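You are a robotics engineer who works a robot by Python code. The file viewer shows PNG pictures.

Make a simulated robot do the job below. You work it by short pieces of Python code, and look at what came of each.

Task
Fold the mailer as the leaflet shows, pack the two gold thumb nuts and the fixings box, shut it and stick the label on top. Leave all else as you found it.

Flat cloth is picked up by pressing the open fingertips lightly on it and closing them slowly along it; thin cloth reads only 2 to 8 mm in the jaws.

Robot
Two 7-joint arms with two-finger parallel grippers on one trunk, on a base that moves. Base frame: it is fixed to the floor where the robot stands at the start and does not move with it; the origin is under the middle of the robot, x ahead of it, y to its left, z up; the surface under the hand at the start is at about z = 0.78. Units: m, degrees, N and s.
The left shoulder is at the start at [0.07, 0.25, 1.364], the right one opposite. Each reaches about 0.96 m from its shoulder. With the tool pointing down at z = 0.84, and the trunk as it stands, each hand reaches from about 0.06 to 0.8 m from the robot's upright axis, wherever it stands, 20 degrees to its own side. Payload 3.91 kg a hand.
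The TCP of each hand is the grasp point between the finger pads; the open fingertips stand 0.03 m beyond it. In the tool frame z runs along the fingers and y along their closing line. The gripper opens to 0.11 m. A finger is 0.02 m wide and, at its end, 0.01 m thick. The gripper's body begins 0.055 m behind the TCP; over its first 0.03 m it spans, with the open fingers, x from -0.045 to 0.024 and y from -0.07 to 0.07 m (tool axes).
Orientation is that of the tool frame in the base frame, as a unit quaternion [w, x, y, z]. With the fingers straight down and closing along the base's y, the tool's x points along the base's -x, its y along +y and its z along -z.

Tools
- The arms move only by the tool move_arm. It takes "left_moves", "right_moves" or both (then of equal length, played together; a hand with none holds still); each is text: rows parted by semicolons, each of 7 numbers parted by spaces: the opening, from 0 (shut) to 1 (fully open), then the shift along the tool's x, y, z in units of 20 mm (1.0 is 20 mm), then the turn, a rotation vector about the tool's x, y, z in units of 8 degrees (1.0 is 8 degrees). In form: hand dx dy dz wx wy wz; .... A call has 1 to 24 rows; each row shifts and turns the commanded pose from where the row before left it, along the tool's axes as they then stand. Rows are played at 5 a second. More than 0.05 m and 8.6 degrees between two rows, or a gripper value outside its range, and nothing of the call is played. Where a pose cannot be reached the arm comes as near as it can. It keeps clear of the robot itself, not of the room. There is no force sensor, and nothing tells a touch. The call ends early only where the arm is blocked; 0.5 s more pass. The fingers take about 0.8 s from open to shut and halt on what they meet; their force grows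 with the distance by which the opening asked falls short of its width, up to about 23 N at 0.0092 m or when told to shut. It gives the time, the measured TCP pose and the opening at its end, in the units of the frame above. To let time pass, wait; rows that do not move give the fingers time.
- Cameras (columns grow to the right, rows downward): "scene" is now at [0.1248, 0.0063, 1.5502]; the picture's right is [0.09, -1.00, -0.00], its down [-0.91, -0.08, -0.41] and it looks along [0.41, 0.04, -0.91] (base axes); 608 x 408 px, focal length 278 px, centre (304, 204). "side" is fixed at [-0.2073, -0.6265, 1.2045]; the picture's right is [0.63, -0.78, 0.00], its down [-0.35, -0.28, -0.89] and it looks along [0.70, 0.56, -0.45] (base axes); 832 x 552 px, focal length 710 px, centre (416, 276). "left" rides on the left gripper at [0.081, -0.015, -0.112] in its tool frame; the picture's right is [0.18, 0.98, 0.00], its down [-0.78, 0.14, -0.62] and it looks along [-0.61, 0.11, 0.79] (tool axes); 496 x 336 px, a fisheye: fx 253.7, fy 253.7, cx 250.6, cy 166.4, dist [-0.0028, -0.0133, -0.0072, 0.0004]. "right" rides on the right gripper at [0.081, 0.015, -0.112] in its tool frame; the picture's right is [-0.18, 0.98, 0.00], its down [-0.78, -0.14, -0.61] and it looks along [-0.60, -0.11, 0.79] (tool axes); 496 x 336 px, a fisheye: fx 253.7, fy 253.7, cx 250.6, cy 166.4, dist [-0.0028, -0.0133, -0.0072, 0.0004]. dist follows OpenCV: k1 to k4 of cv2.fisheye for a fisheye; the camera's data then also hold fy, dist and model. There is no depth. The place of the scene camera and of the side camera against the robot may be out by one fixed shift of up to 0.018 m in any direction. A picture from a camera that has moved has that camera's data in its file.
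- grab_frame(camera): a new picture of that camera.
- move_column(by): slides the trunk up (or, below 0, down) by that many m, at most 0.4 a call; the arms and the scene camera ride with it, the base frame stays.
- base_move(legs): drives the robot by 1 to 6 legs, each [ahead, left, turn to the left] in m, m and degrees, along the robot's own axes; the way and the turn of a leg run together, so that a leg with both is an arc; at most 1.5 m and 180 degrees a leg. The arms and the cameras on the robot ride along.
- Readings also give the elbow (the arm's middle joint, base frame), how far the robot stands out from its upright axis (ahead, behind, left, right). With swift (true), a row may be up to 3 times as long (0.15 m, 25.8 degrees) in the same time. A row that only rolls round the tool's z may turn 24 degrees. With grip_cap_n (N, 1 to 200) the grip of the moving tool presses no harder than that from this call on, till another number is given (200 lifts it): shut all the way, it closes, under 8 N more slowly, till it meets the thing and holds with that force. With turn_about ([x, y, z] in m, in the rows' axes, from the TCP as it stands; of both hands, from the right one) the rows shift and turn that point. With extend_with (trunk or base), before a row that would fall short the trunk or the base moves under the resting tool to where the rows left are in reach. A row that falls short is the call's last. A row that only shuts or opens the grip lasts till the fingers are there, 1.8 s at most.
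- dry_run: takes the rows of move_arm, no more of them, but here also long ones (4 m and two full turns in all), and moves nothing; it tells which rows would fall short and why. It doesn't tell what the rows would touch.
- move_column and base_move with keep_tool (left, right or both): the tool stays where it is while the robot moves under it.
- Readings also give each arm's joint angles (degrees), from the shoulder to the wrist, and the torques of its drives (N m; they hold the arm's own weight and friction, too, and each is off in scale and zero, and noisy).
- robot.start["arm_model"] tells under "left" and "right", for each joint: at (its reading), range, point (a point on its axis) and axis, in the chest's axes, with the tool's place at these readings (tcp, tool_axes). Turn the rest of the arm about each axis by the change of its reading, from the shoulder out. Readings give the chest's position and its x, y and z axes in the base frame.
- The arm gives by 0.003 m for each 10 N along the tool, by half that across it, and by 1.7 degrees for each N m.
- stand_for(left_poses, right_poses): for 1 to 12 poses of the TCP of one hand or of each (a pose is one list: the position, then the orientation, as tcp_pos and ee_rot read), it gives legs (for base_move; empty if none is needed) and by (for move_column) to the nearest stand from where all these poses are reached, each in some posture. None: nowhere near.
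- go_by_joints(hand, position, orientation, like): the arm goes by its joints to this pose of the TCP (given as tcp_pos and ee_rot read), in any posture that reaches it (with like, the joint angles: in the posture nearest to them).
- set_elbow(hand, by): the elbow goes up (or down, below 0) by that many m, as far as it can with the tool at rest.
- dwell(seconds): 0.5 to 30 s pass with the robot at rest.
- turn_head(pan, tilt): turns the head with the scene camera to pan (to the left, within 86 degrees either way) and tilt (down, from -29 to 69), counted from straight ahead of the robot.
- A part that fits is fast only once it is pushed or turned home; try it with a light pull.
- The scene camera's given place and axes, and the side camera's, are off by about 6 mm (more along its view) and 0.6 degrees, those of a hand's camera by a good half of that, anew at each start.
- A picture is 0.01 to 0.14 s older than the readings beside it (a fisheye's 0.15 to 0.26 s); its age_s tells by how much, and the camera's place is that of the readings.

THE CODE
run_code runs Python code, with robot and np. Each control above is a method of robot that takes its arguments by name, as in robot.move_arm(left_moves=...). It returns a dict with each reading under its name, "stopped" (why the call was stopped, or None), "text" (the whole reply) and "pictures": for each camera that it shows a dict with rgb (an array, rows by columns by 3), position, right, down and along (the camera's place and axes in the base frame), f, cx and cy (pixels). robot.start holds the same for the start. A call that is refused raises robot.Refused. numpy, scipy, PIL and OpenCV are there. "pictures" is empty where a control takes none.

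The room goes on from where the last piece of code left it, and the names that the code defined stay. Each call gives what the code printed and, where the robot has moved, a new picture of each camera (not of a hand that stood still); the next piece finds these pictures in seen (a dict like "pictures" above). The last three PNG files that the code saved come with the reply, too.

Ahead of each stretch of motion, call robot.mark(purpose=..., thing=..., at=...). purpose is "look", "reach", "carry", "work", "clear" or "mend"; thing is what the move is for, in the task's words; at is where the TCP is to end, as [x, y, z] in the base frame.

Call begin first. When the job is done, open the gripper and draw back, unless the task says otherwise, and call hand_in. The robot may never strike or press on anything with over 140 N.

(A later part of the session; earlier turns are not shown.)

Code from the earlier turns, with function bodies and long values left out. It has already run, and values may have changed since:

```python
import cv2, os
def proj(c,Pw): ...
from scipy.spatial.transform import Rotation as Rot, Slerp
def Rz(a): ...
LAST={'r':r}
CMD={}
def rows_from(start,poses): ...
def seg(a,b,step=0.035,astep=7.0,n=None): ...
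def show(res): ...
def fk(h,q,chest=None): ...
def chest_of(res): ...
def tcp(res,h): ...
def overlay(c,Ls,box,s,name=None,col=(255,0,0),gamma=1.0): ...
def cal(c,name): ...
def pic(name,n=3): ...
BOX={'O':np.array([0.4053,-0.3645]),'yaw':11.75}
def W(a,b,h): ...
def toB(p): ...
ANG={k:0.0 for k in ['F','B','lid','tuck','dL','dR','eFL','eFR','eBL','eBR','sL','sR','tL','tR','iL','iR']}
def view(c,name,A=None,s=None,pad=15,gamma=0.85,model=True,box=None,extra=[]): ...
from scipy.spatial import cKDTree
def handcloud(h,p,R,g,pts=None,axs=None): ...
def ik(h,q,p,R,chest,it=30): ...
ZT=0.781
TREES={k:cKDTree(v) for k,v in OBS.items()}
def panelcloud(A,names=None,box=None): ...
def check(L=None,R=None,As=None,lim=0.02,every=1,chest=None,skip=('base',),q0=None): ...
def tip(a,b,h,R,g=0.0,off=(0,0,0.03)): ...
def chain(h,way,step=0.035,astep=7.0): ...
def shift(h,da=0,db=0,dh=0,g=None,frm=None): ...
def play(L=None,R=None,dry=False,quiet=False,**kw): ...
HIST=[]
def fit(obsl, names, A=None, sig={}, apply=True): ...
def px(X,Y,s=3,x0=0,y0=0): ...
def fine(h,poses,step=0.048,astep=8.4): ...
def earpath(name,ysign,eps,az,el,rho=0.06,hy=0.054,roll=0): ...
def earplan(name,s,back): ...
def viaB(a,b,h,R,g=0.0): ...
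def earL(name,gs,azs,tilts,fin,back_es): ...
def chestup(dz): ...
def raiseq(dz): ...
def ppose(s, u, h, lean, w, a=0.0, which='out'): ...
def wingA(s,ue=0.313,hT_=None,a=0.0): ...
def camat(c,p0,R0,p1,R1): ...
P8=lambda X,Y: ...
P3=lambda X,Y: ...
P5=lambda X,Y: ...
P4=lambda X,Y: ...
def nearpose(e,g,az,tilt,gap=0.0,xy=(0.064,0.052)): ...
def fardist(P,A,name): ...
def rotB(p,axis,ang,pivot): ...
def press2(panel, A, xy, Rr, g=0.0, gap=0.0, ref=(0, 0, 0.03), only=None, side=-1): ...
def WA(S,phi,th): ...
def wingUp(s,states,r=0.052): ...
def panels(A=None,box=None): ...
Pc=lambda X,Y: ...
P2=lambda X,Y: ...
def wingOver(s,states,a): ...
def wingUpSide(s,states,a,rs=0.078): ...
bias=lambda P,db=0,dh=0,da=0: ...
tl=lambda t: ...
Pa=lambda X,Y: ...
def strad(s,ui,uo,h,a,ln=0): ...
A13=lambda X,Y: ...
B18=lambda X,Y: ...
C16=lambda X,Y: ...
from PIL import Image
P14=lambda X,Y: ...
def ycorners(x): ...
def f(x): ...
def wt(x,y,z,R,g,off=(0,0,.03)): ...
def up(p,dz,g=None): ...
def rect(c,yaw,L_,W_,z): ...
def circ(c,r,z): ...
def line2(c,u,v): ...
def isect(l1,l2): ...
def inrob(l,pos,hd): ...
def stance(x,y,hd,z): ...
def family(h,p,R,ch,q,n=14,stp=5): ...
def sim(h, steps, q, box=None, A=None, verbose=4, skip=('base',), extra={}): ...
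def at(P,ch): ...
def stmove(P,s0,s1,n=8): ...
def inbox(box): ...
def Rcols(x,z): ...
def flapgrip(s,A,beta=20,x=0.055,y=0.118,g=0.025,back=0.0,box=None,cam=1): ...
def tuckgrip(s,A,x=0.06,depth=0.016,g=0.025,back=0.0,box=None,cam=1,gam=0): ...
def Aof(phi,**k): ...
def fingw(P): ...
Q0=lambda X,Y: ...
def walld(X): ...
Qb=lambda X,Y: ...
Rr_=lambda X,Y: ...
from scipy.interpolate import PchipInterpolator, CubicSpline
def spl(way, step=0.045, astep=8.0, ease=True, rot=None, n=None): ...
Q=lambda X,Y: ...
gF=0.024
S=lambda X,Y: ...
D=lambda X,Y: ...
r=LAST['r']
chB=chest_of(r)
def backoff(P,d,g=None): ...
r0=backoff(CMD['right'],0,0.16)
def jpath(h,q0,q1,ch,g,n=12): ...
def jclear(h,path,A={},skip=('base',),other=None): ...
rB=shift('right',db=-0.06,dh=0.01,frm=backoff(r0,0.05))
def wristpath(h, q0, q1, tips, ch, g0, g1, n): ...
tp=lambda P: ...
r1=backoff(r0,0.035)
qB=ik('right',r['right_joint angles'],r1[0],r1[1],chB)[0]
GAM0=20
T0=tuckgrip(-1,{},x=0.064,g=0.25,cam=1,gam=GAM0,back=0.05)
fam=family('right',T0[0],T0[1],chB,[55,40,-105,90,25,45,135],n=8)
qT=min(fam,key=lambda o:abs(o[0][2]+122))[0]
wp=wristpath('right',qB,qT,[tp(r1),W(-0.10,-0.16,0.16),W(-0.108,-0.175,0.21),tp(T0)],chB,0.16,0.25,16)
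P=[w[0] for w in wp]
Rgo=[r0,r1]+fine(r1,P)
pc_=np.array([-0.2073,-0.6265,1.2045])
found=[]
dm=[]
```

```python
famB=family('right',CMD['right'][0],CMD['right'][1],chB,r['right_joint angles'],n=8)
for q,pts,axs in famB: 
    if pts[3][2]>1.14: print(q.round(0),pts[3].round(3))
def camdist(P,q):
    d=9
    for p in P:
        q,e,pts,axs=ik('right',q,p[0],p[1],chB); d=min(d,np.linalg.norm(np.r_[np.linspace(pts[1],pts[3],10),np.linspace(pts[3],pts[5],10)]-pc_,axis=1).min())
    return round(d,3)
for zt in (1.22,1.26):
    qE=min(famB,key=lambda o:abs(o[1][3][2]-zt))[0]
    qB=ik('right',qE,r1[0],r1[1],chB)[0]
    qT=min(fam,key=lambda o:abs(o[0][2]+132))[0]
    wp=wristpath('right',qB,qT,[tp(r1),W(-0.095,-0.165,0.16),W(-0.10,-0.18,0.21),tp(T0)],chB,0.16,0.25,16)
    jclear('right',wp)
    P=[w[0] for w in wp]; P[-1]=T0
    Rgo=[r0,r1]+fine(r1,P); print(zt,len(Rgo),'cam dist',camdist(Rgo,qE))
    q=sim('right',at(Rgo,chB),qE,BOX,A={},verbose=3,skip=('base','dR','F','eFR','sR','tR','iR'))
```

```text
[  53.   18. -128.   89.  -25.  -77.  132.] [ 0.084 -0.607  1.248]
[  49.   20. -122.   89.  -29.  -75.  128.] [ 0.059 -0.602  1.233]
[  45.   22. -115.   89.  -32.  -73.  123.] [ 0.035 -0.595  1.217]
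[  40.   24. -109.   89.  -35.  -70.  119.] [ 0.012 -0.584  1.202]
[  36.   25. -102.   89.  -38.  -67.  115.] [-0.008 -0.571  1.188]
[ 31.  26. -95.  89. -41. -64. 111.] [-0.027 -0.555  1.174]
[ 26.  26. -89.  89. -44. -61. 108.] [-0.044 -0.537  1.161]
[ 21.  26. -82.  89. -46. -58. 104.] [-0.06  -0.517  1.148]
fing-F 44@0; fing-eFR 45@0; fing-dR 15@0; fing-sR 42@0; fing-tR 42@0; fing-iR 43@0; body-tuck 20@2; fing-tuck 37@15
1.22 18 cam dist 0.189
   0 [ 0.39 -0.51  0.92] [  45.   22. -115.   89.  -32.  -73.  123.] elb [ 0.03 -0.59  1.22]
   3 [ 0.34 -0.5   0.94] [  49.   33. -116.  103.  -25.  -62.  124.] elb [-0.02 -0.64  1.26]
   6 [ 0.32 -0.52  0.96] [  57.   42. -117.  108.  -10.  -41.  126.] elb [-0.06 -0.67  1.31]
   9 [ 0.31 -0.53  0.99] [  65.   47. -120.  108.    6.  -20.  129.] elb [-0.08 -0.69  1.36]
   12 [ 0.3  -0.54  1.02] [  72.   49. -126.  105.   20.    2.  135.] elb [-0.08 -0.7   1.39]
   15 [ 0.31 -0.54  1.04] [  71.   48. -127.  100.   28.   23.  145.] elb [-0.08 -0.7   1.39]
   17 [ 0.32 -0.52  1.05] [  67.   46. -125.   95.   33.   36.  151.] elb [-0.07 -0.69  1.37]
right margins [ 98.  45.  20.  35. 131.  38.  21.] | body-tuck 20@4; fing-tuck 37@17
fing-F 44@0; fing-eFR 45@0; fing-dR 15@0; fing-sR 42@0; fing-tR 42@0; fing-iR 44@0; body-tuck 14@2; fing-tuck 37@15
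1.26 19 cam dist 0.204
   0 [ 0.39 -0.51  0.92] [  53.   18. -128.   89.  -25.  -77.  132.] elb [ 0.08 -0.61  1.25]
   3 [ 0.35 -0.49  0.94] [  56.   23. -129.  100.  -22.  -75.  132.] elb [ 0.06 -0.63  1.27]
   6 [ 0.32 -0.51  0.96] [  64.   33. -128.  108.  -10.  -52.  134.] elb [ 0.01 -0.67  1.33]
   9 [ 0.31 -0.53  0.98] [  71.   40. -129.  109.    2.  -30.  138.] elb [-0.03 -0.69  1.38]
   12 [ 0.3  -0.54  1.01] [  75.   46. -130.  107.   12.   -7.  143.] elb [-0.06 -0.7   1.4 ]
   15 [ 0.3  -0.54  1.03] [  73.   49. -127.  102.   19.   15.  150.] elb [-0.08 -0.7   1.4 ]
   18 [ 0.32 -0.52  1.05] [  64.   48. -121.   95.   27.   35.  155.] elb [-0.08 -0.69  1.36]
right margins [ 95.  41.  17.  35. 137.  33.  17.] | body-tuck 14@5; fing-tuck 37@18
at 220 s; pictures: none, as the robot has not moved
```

```python
robot.mark(purpose='reach',thing="lid's tuck flap",at=[float(v) for v in tuckgrip(-1,{},x=0.064,gam=GAM0)[0]])
res=play(None,[r0,r1],quiet=True)
r=robot.set_elbow(hand='right',by=0.065); LAST['r']=r; print(r['stopped']); show(r)
chB=chest_of(r); qB=np.array(r['right_joint angles'])
pB,RB=tcp(r,'right'); print((pB-CMD['right'][0]).round(4))
wp=wristpath('right',qB,qT,[tp(r1),W(-0.095,-0.165,0.158),W(-0.10,-0.18,0.208),tp(T0)],chB,0.16,0.25,16)
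jclear('right',wp)
P=[w[0] for w in wp]; P[-1]=T0
Rgo=fine('right',P); print(len(Rgo),'cam dist',camdist(Rgo,qB))
q=sim('right',at(Rgo,chB),qB,BOX,A={},verbose=5,skip=('base','dR','F','eFR','sR','tR','iR'))
d=robot.dry_run(right_moves=rows_from(list(CMD['right']),Rgo)); print(d['text'][:200])
if 'every row' in d['text']:
    res=play(None,Rgo)
cL=pic('left',3); cR=pic('right',3); cd=pic('side',3); cs=pic('scene',3)
view(cR,'r.png',box=(0,0,496,336),s=3,gamma=0.7)
view(cs,'s.png',box=(145,220,325,380),s=7)
view(cd,'d.png',box=(560,100,832,460),s=4)
```

```text
None
t 222.3 chest z 1.4903
left [ 0.5391 -0.3261  0.9132] err mm [ 2.3  0.2 -4.1] deg [-0.3 -0.1  0.1] w 0.0029 q [9.6, 31.5, -70.6, 94.6, -50.3, -68.3, 107.9] elb [0.5322, 0.0953, 1.1447] tq [8.18, 4.28, 3.31, 6.7, -0.52, -0.05, 0.08]
right [ 0.364  -0.4861  0.929 ] err mm [ 1.5  0.4 -3.1] deg [-0.2 -0.2 -0.1] w 0.0173 q [42.3, 25.0, -114.1, 94.8, -34.8, -76.5, 120.6] elb [0.0128, -0.5924, 1.2142] tq [15.8, 2.19, 9.56, 4.83, -0.31, -0.59, -0.28]
[ 0.0015  0.0004 -0.0031]
fing-F 43@0; fing-eFR 44@0; fing-dR 15@0; fing-sR 41@0; fing-tR 41@0; fing-iR 43@0; body-tuck 22@2; fing-tuck 37@15
17 cam dist 0.177
   0 [ 0.35 -0.49  0.94] [  45.   29. -114.   99.  -31.  -69.  122.] elb [-0.01 -0.61  1.23]
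   5 [ 0.31 -0.52  0.97] [  57.   44. -115.  108.   -5.  -33.  125.] elb [-0.07 -0.67  1.32]
   10 [ 0.3  -0.54  1.02] [  71.   49. -125.  105.   21.    2.  134.] elb [-0.09 -0.69  1.39]
   15 [ 0.32 -0.53  1.04] [  69.   47. -126.   96.   32.   33.  149.] elb [-0.07 -0.69  1.38]
   16 [ 0.32 -0.52  1.05] [  68.   46. -126.   95.   33.   36.  151.] elb [-0.07 -0.69  1.37]
right margins [ 98.  52.  19.  36. 131.  46.  21.] | body-tuck 22@2; fing-tuck 37@16
every row is in reach
t 226.9 chest z 1.4881
left [ 0.5386 -0.3264  0.9134] err mm [ 1.8 -0.1 -3.9] deg [-0.3 -0.1  0.1] w 0.0029 q [9.6, 31.5, -70.6, 94.9, -50.2, -68.5, 107.7] elb [0.5338, 0.0926, 1.1429] tq [7.72, 4.02, 3.36, 6.97, -0.66, -0.09, 0.08]
right [ 0.3168 -0.5251  1.0472] err mm [-1.4 -1.6  0.8] deg [-0.   0.1  0.1] w 0.0274 q [67.3, 47.1, -124.7, 96.3, 31.8, 35.4, 151.7] elb [-0.0753, -0.6905, 1.3719] tq [19.76, 3.9, 10.71, 2.06, 0.53, 0.88, -0.2]
r.png box (0, 0, 496, 336) scale 3
s.png box (145, 220, 325, 380) scale 7
d.png box (560, 100, 832, 460) scale 4
at 227 s; pictures: scene, right, side, r.png, s.png, d.png
```

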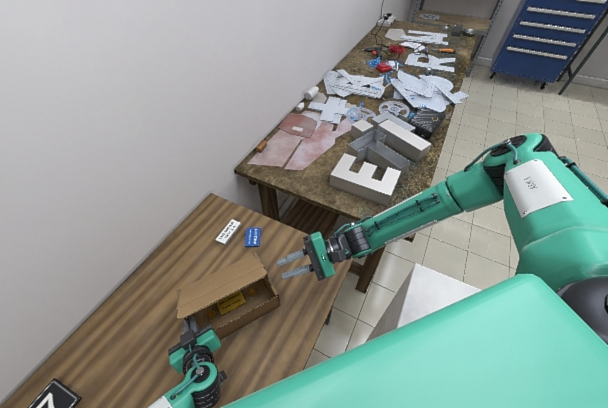

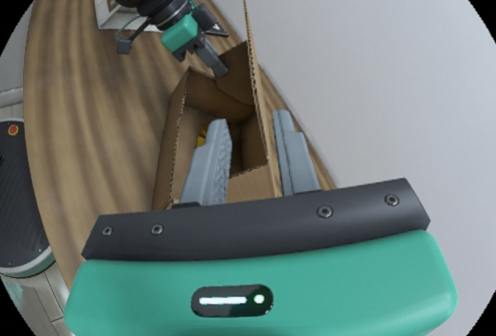

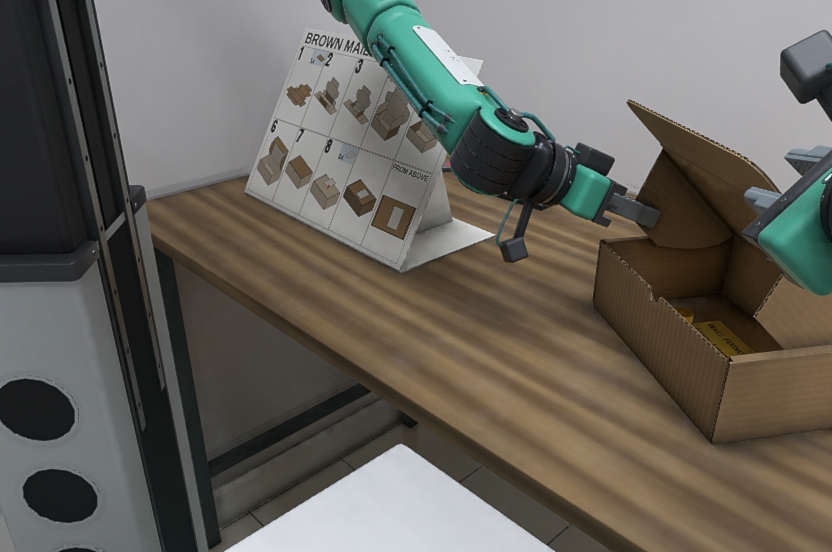

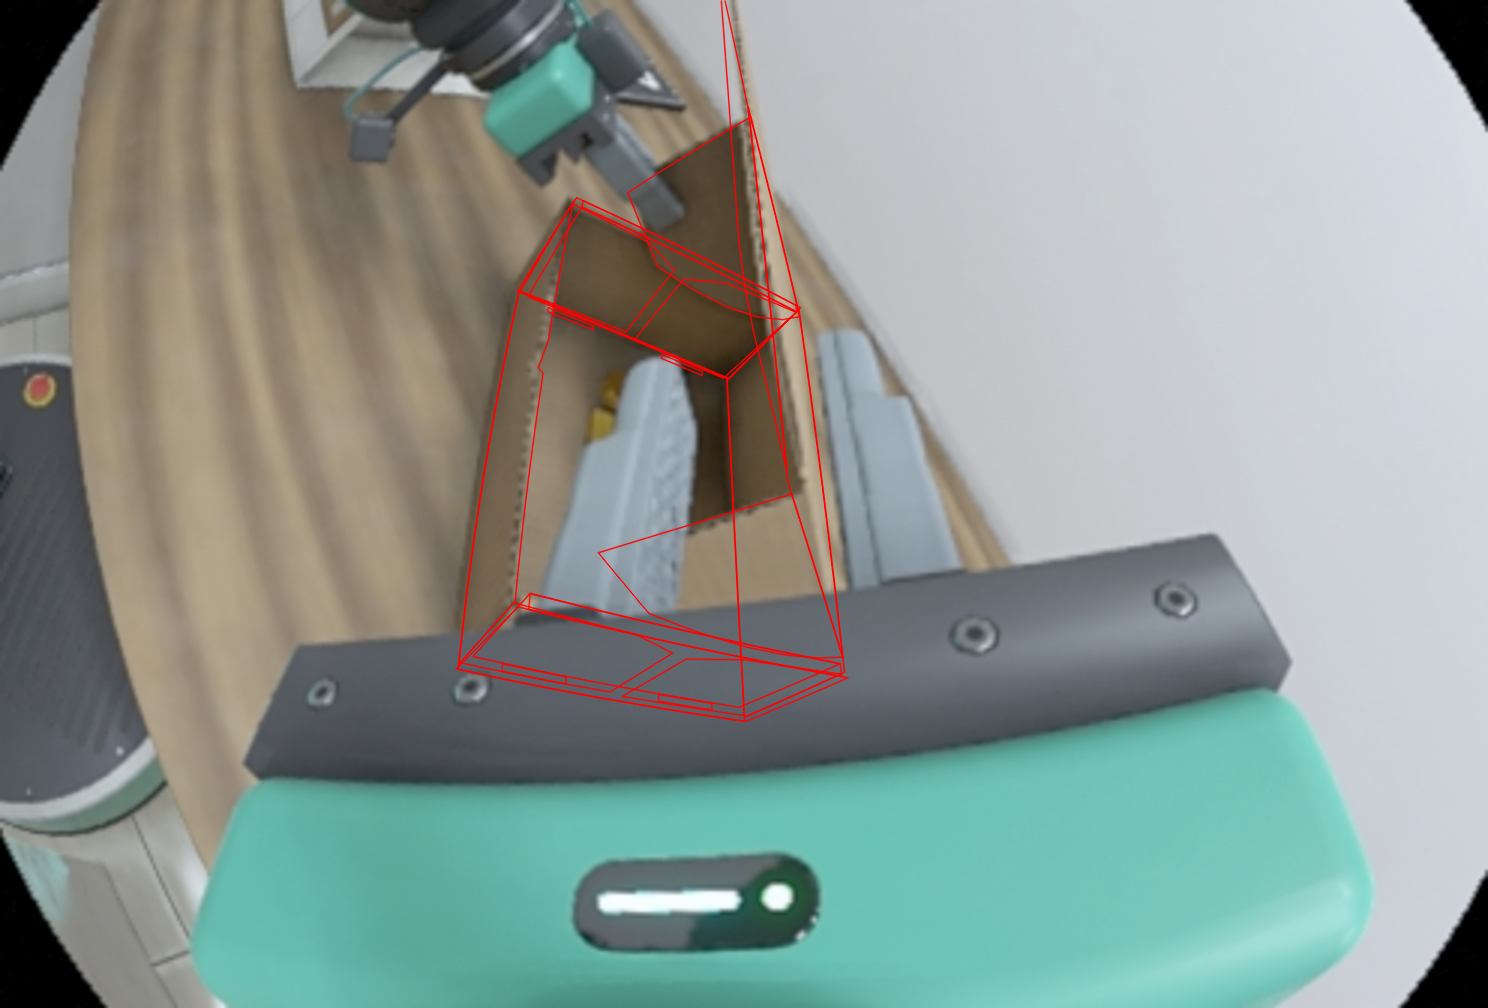

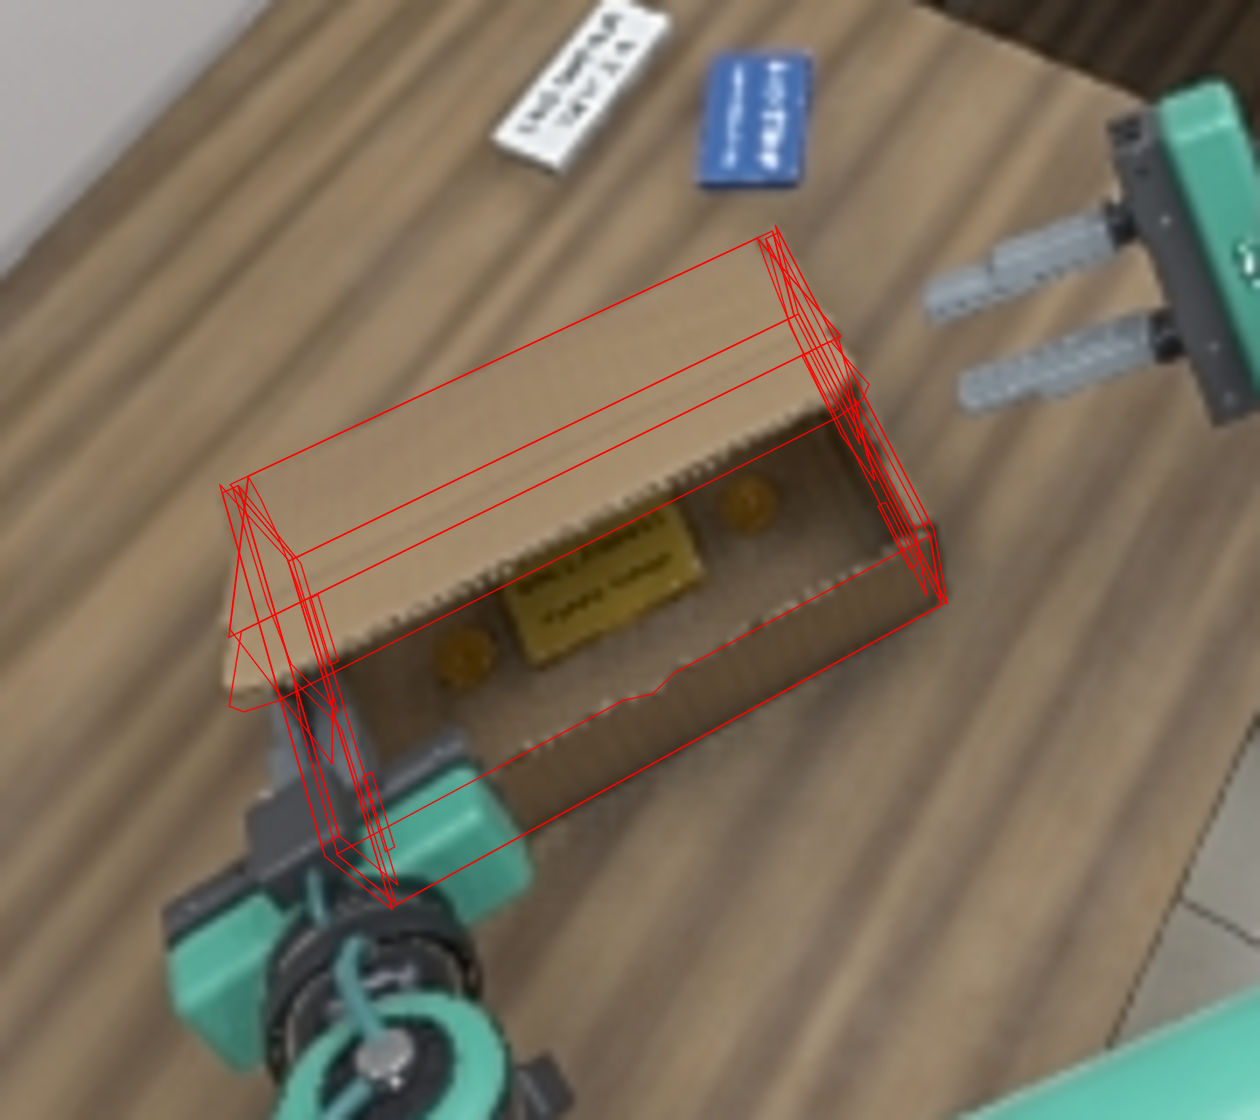

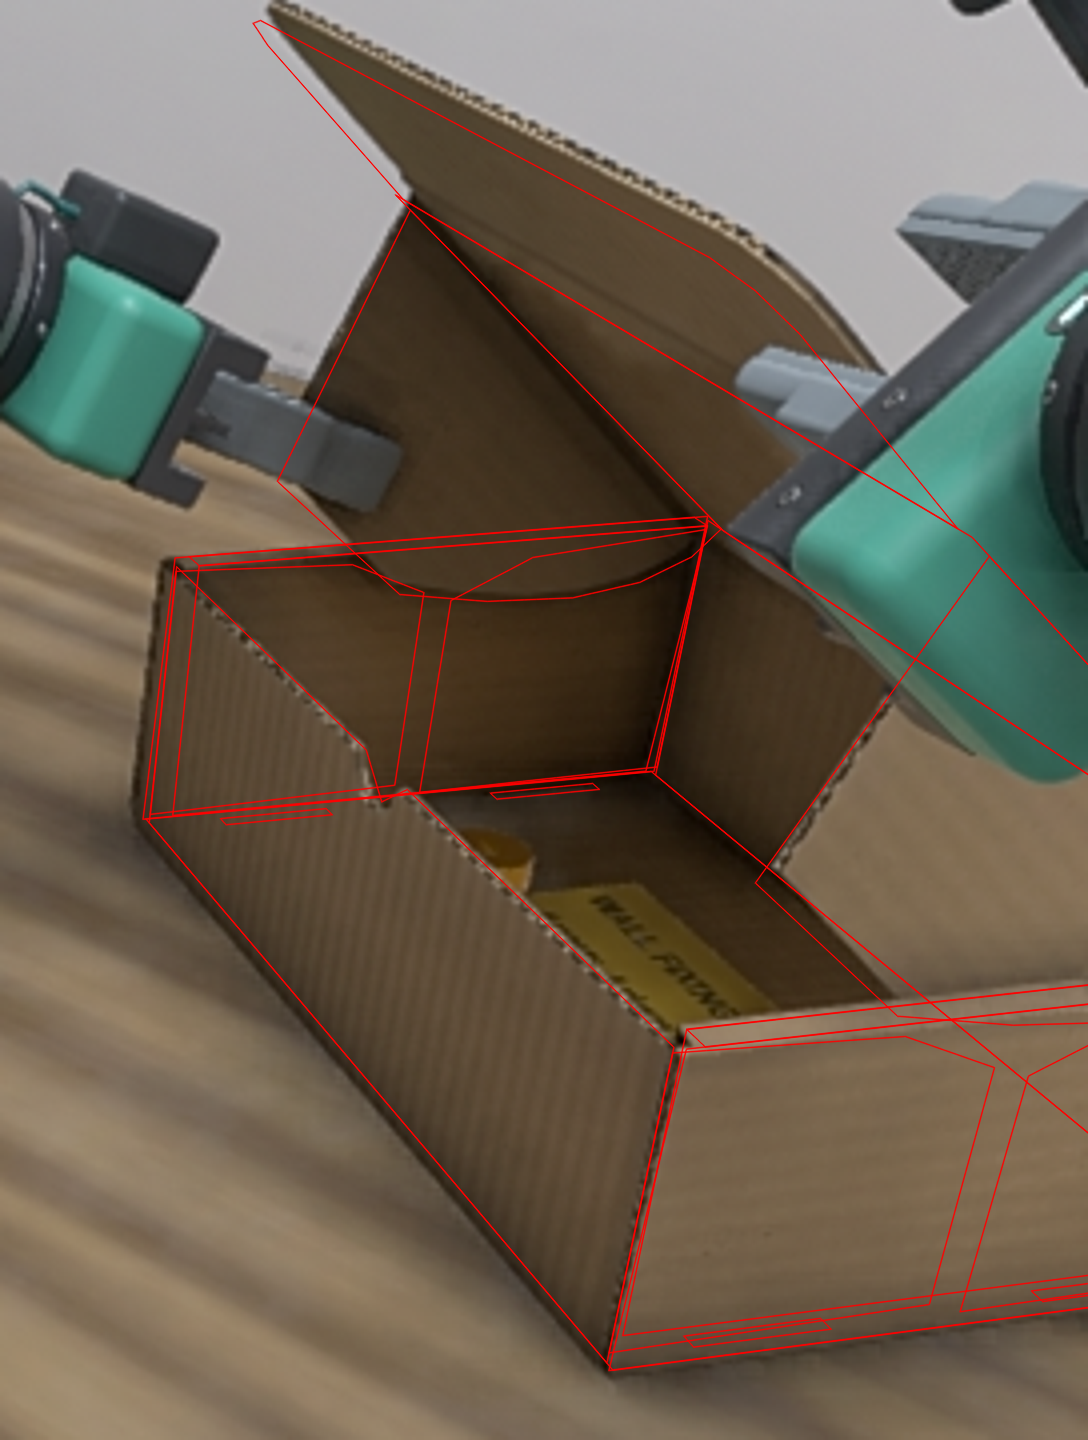

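```python
ANG['lid']=46.0; ANG['dR']=90; PHI=180-ANG['B']-ANG['lid']; print(PHI)
r=LAST['r']; chB=chest_of(r)
def vpinch(A,d=0.038,b0=0.01,extra=0.0,back=0.0,d1=None):
    pn=panels(A); M1=pn['Mlid']; M2=pn['Mtuck']; d1=d1 or d
    C1=(M1@[0.169-d1,b0,-0.00225,1])[:3]; C2=(M2@[d,b0,-0.00225,1])[:3]
    x=M1[:3,1]; y=C2-C1; w=np.linalg.norm(y); y/=w; z=np.cross(x,y)
    if z[2]>0: z=-z
    return [(C1+C2)/2-z*(0.03+back),Rcols(x,z),(w+extra)/0.11]
G0=8
TG=tuckgrip(-1,{},x=0.064,g=0.22,gam=G0)
Ra=seg(CMD['right'],TG,n=3)
ths=np.linspace(ANG['tuck'],97,14)[1:]
Rf=[tuckgrip(-1,{'tuck':t},x=0.064,g=gF,gam=g) for t,g in zip(ths,np.linspace(G0,-2,13))]
l0=backoff(CMD['left'],0,0.16)
VH=vpinch({'tuck':97},extra=0.016,back=0.04); print(toB(tp(VH)),VH[2]*0.11)
ro=lambda t: Slerp([0,1],Rot.concatenate([l0[1],VH[1]]))(t)
lw=[backoff(l0,0.045),tip(-0.125,0.135,0.165,ro(0.08),0.2),tip(-0.14,0.15,0.215,ro(0.35),0.3),tip(-0.10,0.11,0.255,ro(0.7),0.45),VH]
Lg=[l0,lw[0]]+spl(lw); print(len(Lg))
nw=4
Rall=[up(TG,0,gF)]*nw+Rf; As=[{}]*nw+[{'tuck':t} for t in ths]
q0={'left':r['left_joint angles'],'right':sim('right',at(Ra,chB),r['right_joint angles'],verbose=0)}
q=check(Lg,Rall,As=As,lim=0.03,q0=q0,skip=('base','dL'))
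sim('left',at(Lg,chB),r['left_joint angles'],verbose=4); sim('right',at(Ra+Rf,chB),r['right_joint angles'],verbose=5)
```

```text
43.0
[-0.03990097  0.01        0.21571476] 0.06972942440794663
16
right margins [103.  59.  21.  52. 133.  65.  13.] | clear
left q [ 54.  27. -86. 100.  50. -83.  -6.] elbow [ 0.661 -0.096  1.273]
right q [  46.   26. -105.   53.    5.   69.   72.] elbow [ 0.021 -0.609  1.227]
left fing - eFL 29mm@0; left fing - sL 24mm@0; left fing - tL 24mm@0; left fing - iL 24mm@0; right fing - tuck 1mm@15; right fing - dR 4mm@16
   0 [ 0.54 -0.33  0.92] [ 10.  32. -71.  95. -49. -69. 107.] elb [0.53 0.1  1.14]
   4 [ 0.49 -0.24  0.99] [  8.  47. -76. 121. -39. -71.  84.] elb [0.58 0.17 1.21]
   8 [ 0.5  -0.25  1.04] [ 24.  55. -80. 132.  -4. -69.  50.] elb [0.65 0.15 1.27]
   12 [ 0.5  -0.32  1.06] [ 44.  45. -82. 123.  33. -77.  16.] elb [0.68 0.04 1.28]
   15 [ 0.49 -0.42  1.03] [ 54.  27. -86. 100.  50. -83.  -6.] elb [ 0.66 -0.1   1.27]
left margins [ 70.  50.  61.  12. 113.  32.  65.] | clear
   0 [ 0.33 -0.52  1.04] [  67.   43. -125.   92.   31.   40.  154.] elb [-0.05 -0.69  1.36]
   5 [ 0.35 -0.49  1.01] [  58.   36. -119.   80.   25.   53.  136.] elb [-0.02 -0.67  1.3 ]
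   10 [ 0.35 -0.49  0.97] [  49.   32. -111.   67.   15.   62.  104.] elb [-0.01 -0.64  1.26]
   15 [ 0.37 -0.51  0.94] [  46.   26. -105.   53.    5.   69.   72.] elb [ 0.02 -0.61  1.23]
right margins [103.  49.  21.  51. 133.  46.  13.] | clear
at 227 s; pictures: none, as the robot has not moved
```

```python
gT=0.012
TG=tuckgrip(-1,{},x=0.064,g=0.22,gam=0)
Ra=chain('right',[tuckgrip(-1,{},x=0.064,g=0.25,gam=6,back=0.028),TG],step=0.03)
Rf=[tuckgrip(-1,{'tuck':t},x=0.064,g=gT,gam=0) for t in ths]
sim('right',at(Ra+Rf,chB),r['right_joint angles'],verbose=5)
res=play(None,Ra+[up(TG,0,gT)])
if not res['stopped'] and res['right_grip_width']>0.002:
    robot.mark(purpose='work',thing="fold the lid's tuck flap",at=[float(v) for v in Rf[-1][0]])
    res=play(Lg,[up(TG,0,gT)]*nw+Rf)
    ANG['tuck']=97; ANG['dL']=90
cL=pic('left',3); cR=pic('right',3); cd=pic('side',3); cs=pic('scene',3)
view(cR,'r.png',box=(0,0,496,336),s=3,gamma=0.7)
view(cL,'l.png',box=(0,0,496,336),s=3,gamma=0.7)
view(cd,'d.png',box=(560,100,832,460),s=4)
```

```text
0 [ 0.33 -0.52  1.04] [  67.   44. -126.   91.   30.   42.  155.] elb [-0.05 -0.69  1.36]
   5 [ 0.36 -0.5   1.02] [  61.   33. -123.   75.   24.   61.  147.] elb [ 0.01 -0.67  1.31]
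   10 [ 0.35 -0.49  0.98] [  52.   32. -115.   68.   16.   63.  112.] elb [-0.   -0.64  1.27]
   15 [ 0.37 -0.51  0.94] [  46.   27. -106.   55.    8.   68.   78.] elb [ 0.01 -0.61  1.23]
   16 [ 0.37 -0.51  0.93] [  45.   25. -105.   52.    7.   70.   71.] elb [ 0.02 -0.6   1.22]
right margins [103.  48.  20.  50. 134.  45.  11.] | clear
t 228.6 chest z 1.4881
left [ 0.5388 -0.3263  0.9131] err mm [ 2.   0.  -4.2] deg [-0.3 -0.1  0.1] w 0.0031 q [9.6, 31.5, -70.6, 94.8, -50.2, -68.5, 107.7] elb [0.5338, 0.0926, 1.1429] tq [8.03, 3.81, 3.62, 7.17, -0.84, -0.18, 0.08]
right [ 0.3664 -0.5047  1.0317] err mm [ 0.8 -0.2 -0.2] deg [ 0.1  0.1 -0.1] w 0.0021 q [64.1, 32.4, -125.9, 76.7, 27.0, 60.5, 161.4] elb [0.0175, -0.6755, 1.3267] tq [20.67, 3.1, 9.41, 0.43, 0.75, 0.54, -0.17]
t 232.7 chest z 1.4889
left [ 0.4908 -0.419   1.0263] err mm [ 2.4  4.2 -2.9] deg [-0.2 -0.1 -0.2] w 0.0697 q [53.4, 28.0, -86.7, 101.6, 49.7, -82.2, -6.0] elb [0.6641, -0.0906, 1.2734] tq [18.73, 1.51, 8.64, 4.8, -0.17, -0.01, -0.03]
right [ 0.3692 -0.5083  0.9329] err mm [-2.   1.  -1.7] deg [0.4 0.1 0. ] w 0.002 q [44.1, 26.0, -103.5, 53.0, 5.8, 69.1, 71.3] elb [0.0137, -0.6052, 1.2207] tq [20.37, 3.8, 8.88, 1.55, 0.91, 0.67, -0.28]
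r.png box (0, 0, 496, 336) scale 3
l.png box (0, 0, 496, 336) scale 3
d.png box (560, 100, 832, 460) scale 4
at 233 s; pictures: scene, right, left, side, r.png, l.png, d.png
```

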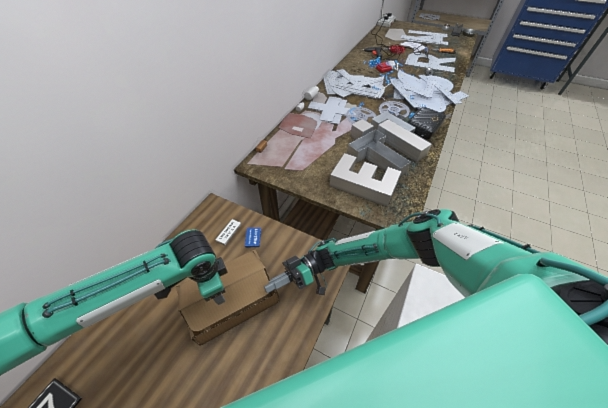

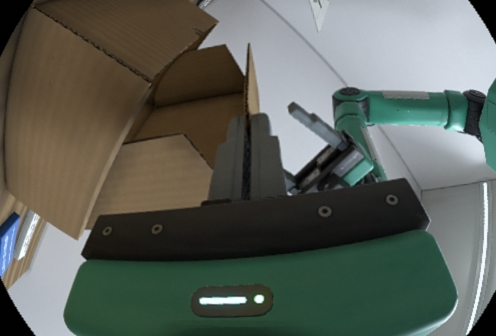

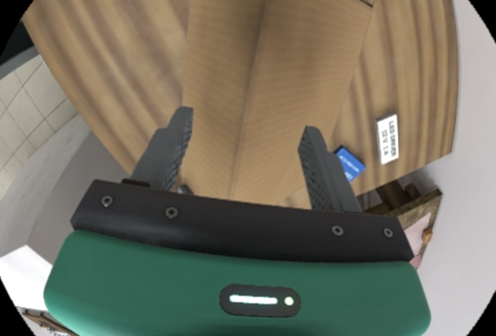

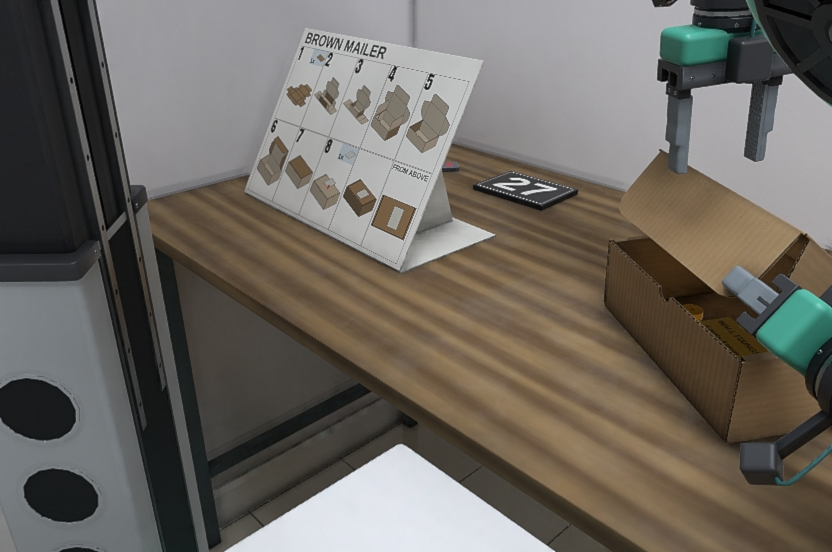

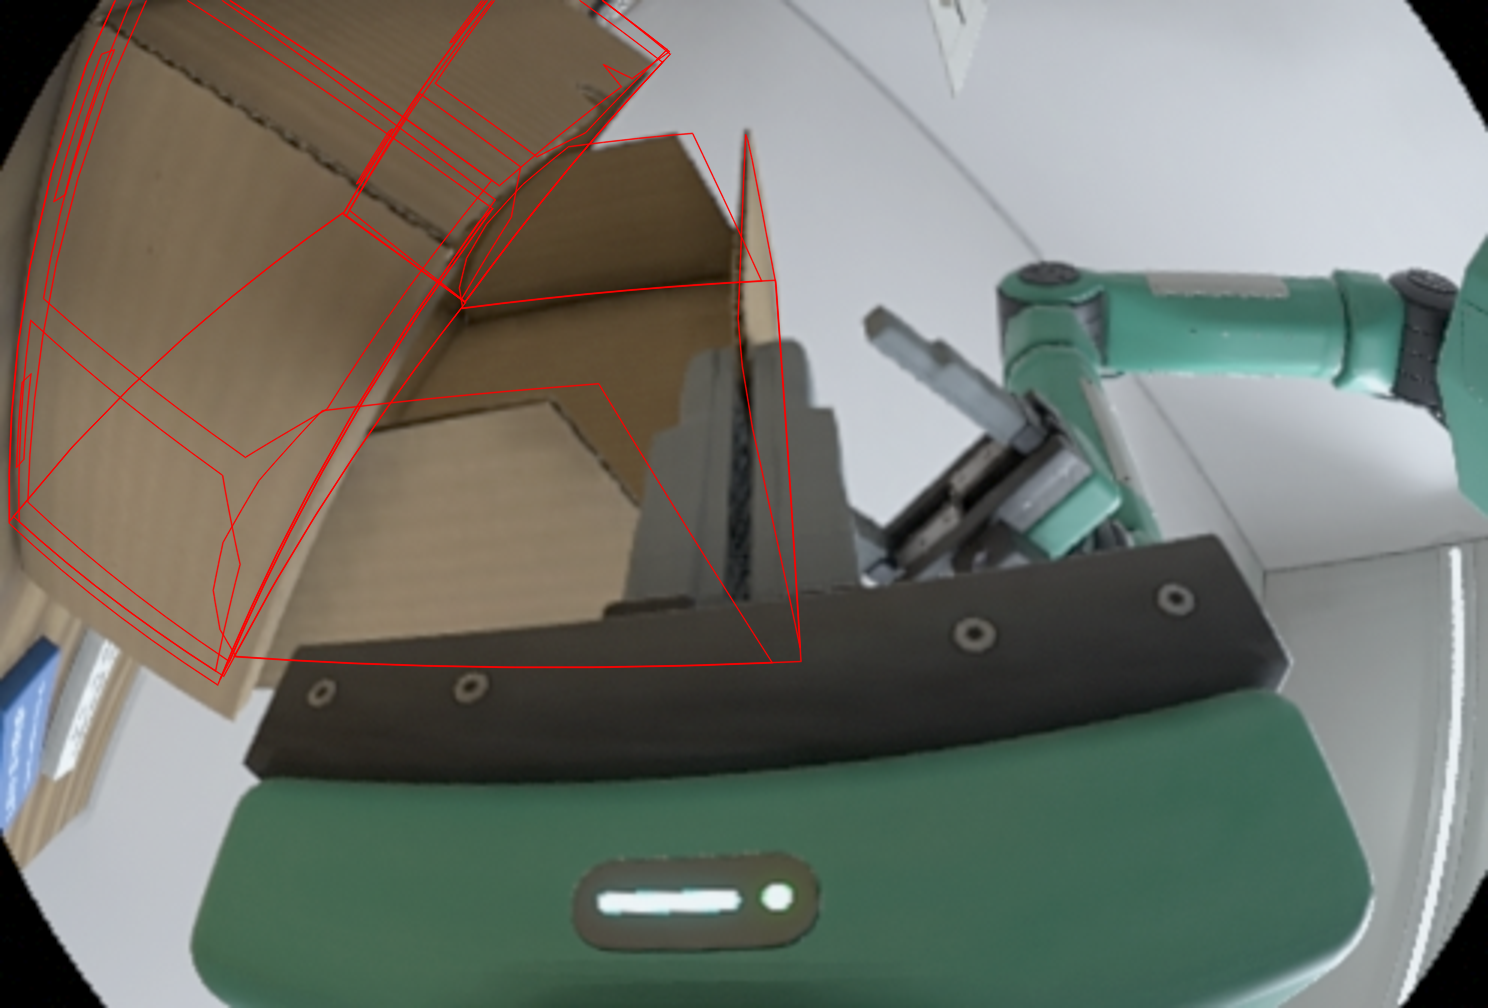

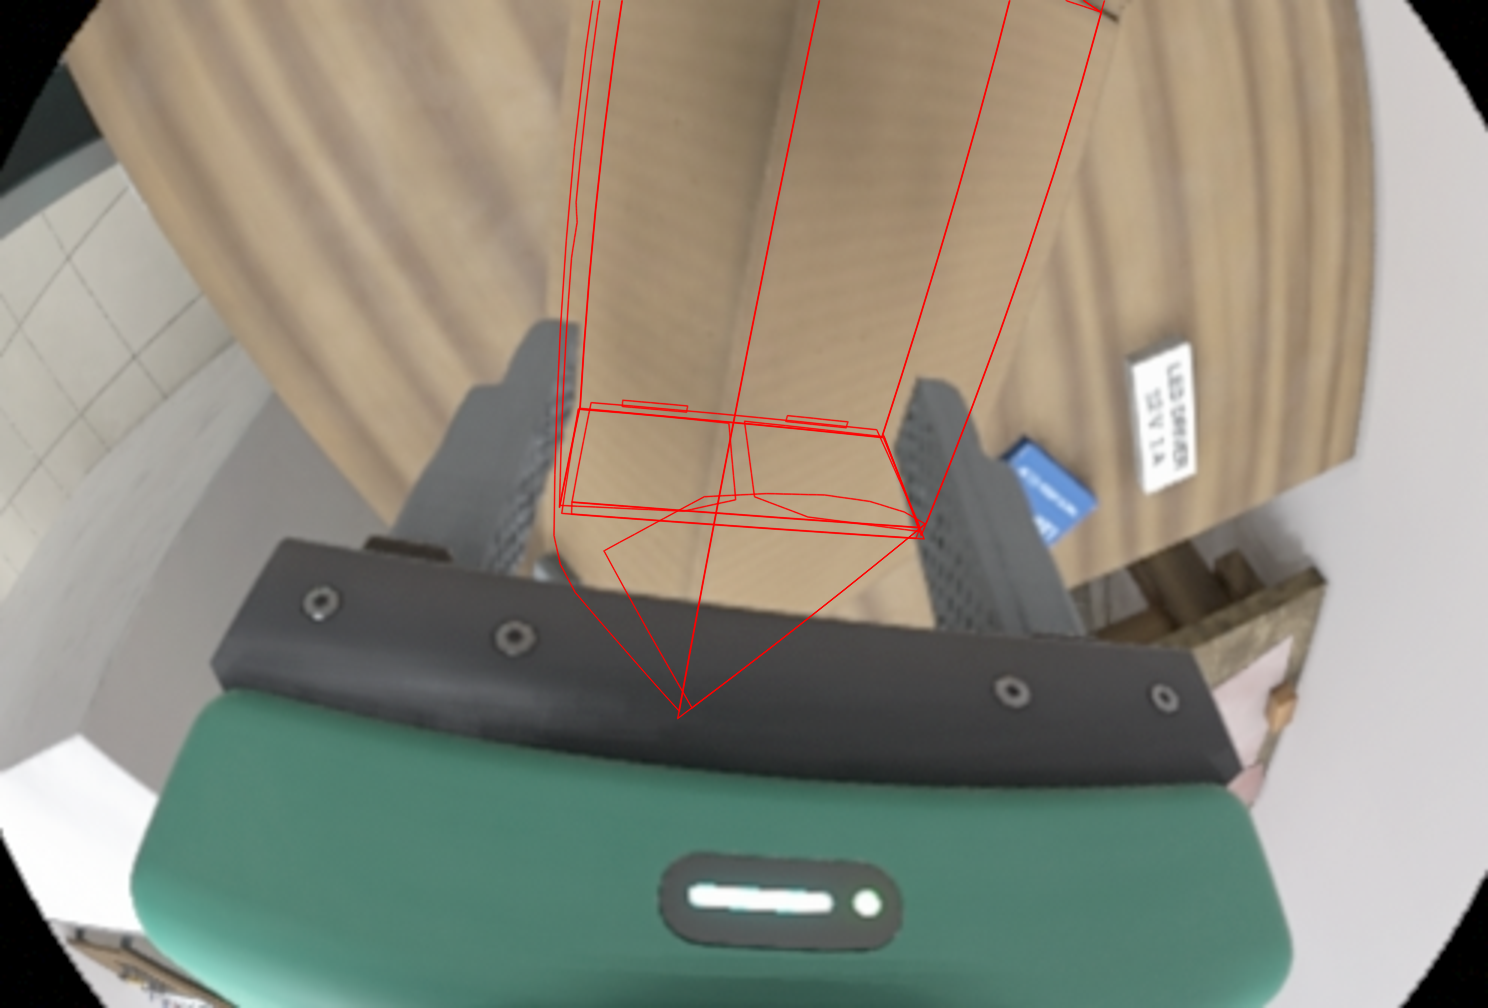

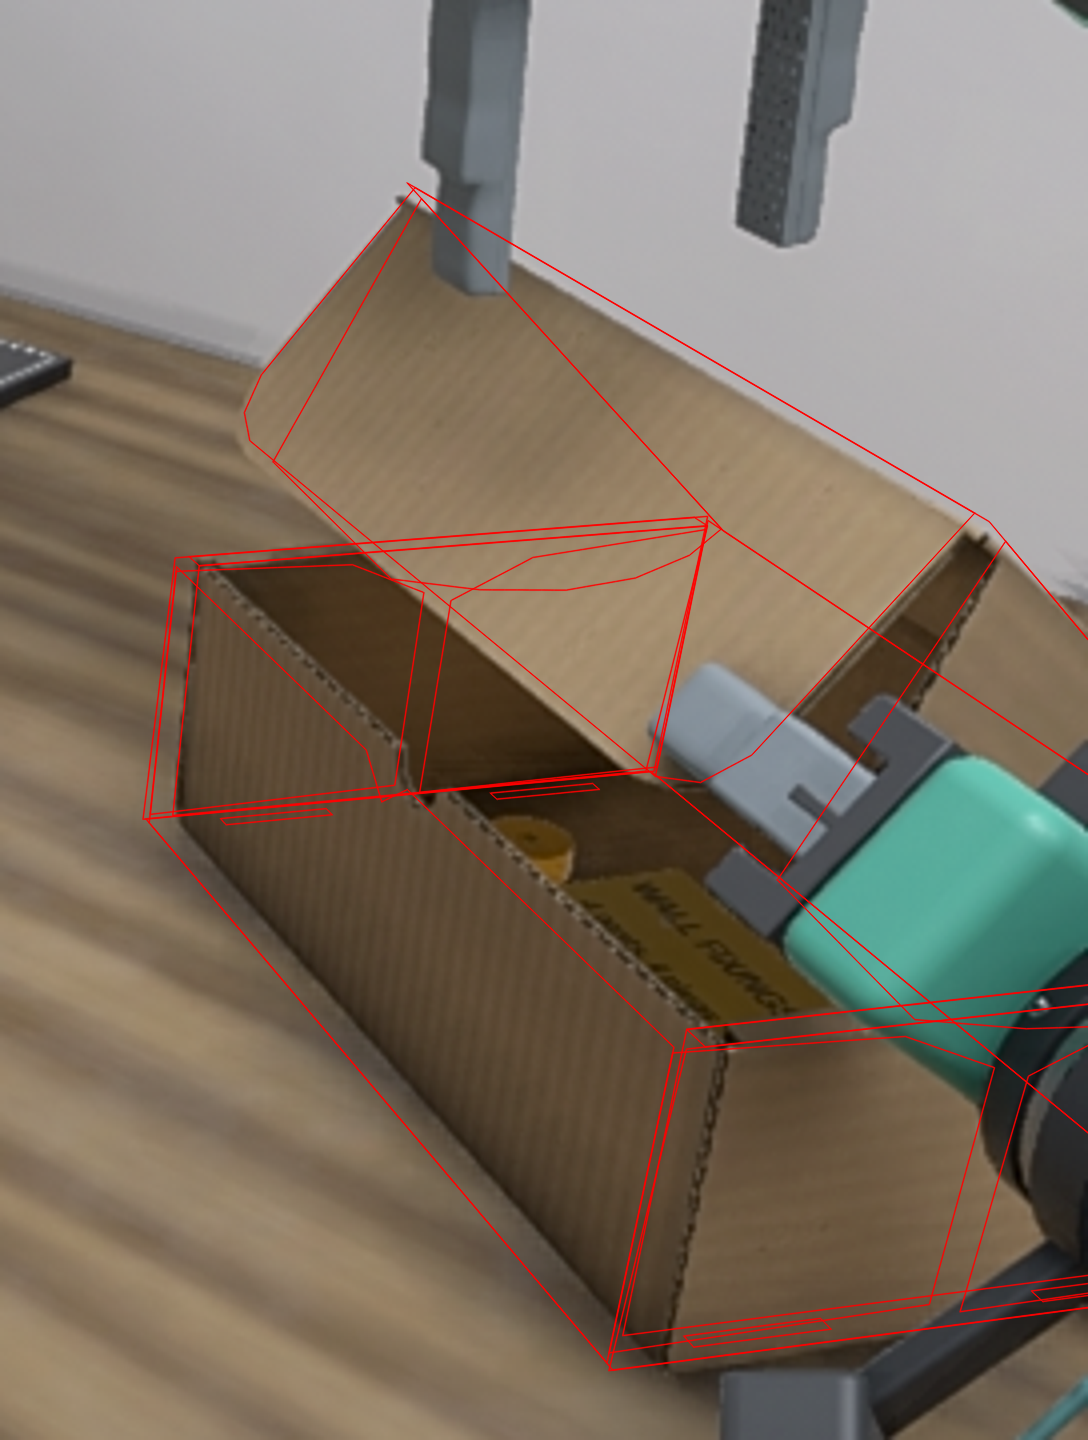

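```python
D=lambda X,Y: px(X,Y,4,560,100)
overlay(cs,[],(160,235,290,355),10,'s0.png',gamma=0.7)
obs=[(cd,'F',(.0875,-.13),D(200,565)),(cd,'F',(0,-.13),D(184,822)),(cd,'F',(.0875,.13),D(728,1045)),(cd,'F',(0,.13),D(668,1360)),(cd,'F',(.078,0),D(420,803)),
(cd,'lid',(.169,.122),D(400,201)),(cd,'lid',(.169,-.122),D(985,541)),(cd,'tuck',(.076,.112),D(241,432)),(cd,'tuck',(.081,-.101),D(650,783)),
(cR,'F',(.0875,.13),P3(460,250)),(cR,'dR',(.079,.134),P3(550,402)),(cR,'dL',(.079,-.134),P3(678,134)),(cR,'tuck',(.078,.108),P3(746,130)),(cR,'F',(.078,0),P3(583,88)),(cL,'B',(.089,.13),P3(1118,20))]
fit(obs,['x','y','yaw','F','B','lid','tuck'])
PHI=180-ANG['B']-ANG['lid']; print('phi',PHI)
view(cR,'r.png',box=(0,0,496,336),s=3,gamma=0.7)
view(cL,'l.png',box=(100,0,400,220),s=4,gamma=0.7)
view(cs,'s.png',box=(160,235,290,355),s=9)
```

```text
{'x': np.float64(9.4), 'y': np.float64(-8.4), 'yaw': np.float64(0.7), 'F': np.float64(-1.8), 'B': np.float64(4.0), 'lid': np.float64(-1.9), 'tuck': np.float64(-5.4)} res [ 1.   0.4 -0.1 -0.1 -0.6  0.2 -0.4 -0.2  0.1 -0.5  2.1 -0.1  4.5  0.6
 -1.  -2.5  1.8  1.2 -1.7 -2.4 -0.1 -3.1 -0.3 -1.   0.3  0.4 -0.7  0.2
 -0.7 -7.9]
{'O': array([ 0.52390578, -0.46691069]), 'yaw': np.float64(-39.62281690012159)} {'F': 87, 'B': 95, 'lid': 44, 'tuck': 92, 'dL': 90, 'dR': 90, 'eFL': 90, 'eFR': 90, 'eBL': 90, 'eBR': 90, 'sL': 89, 'sR': 90, 'tL': 90, 'tR': 90, 'iL': 91, 'iR': 90, 'dz': -2}
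phi 40.91601981281114
r.png box (0, 0, 496, 336) scale 3
l.png box (100, 0, 400, 220) scale 4
s.png box (160, 235, 290, 355) scale 9
at 233 s; pictures: r.png, l.png, s.png
```

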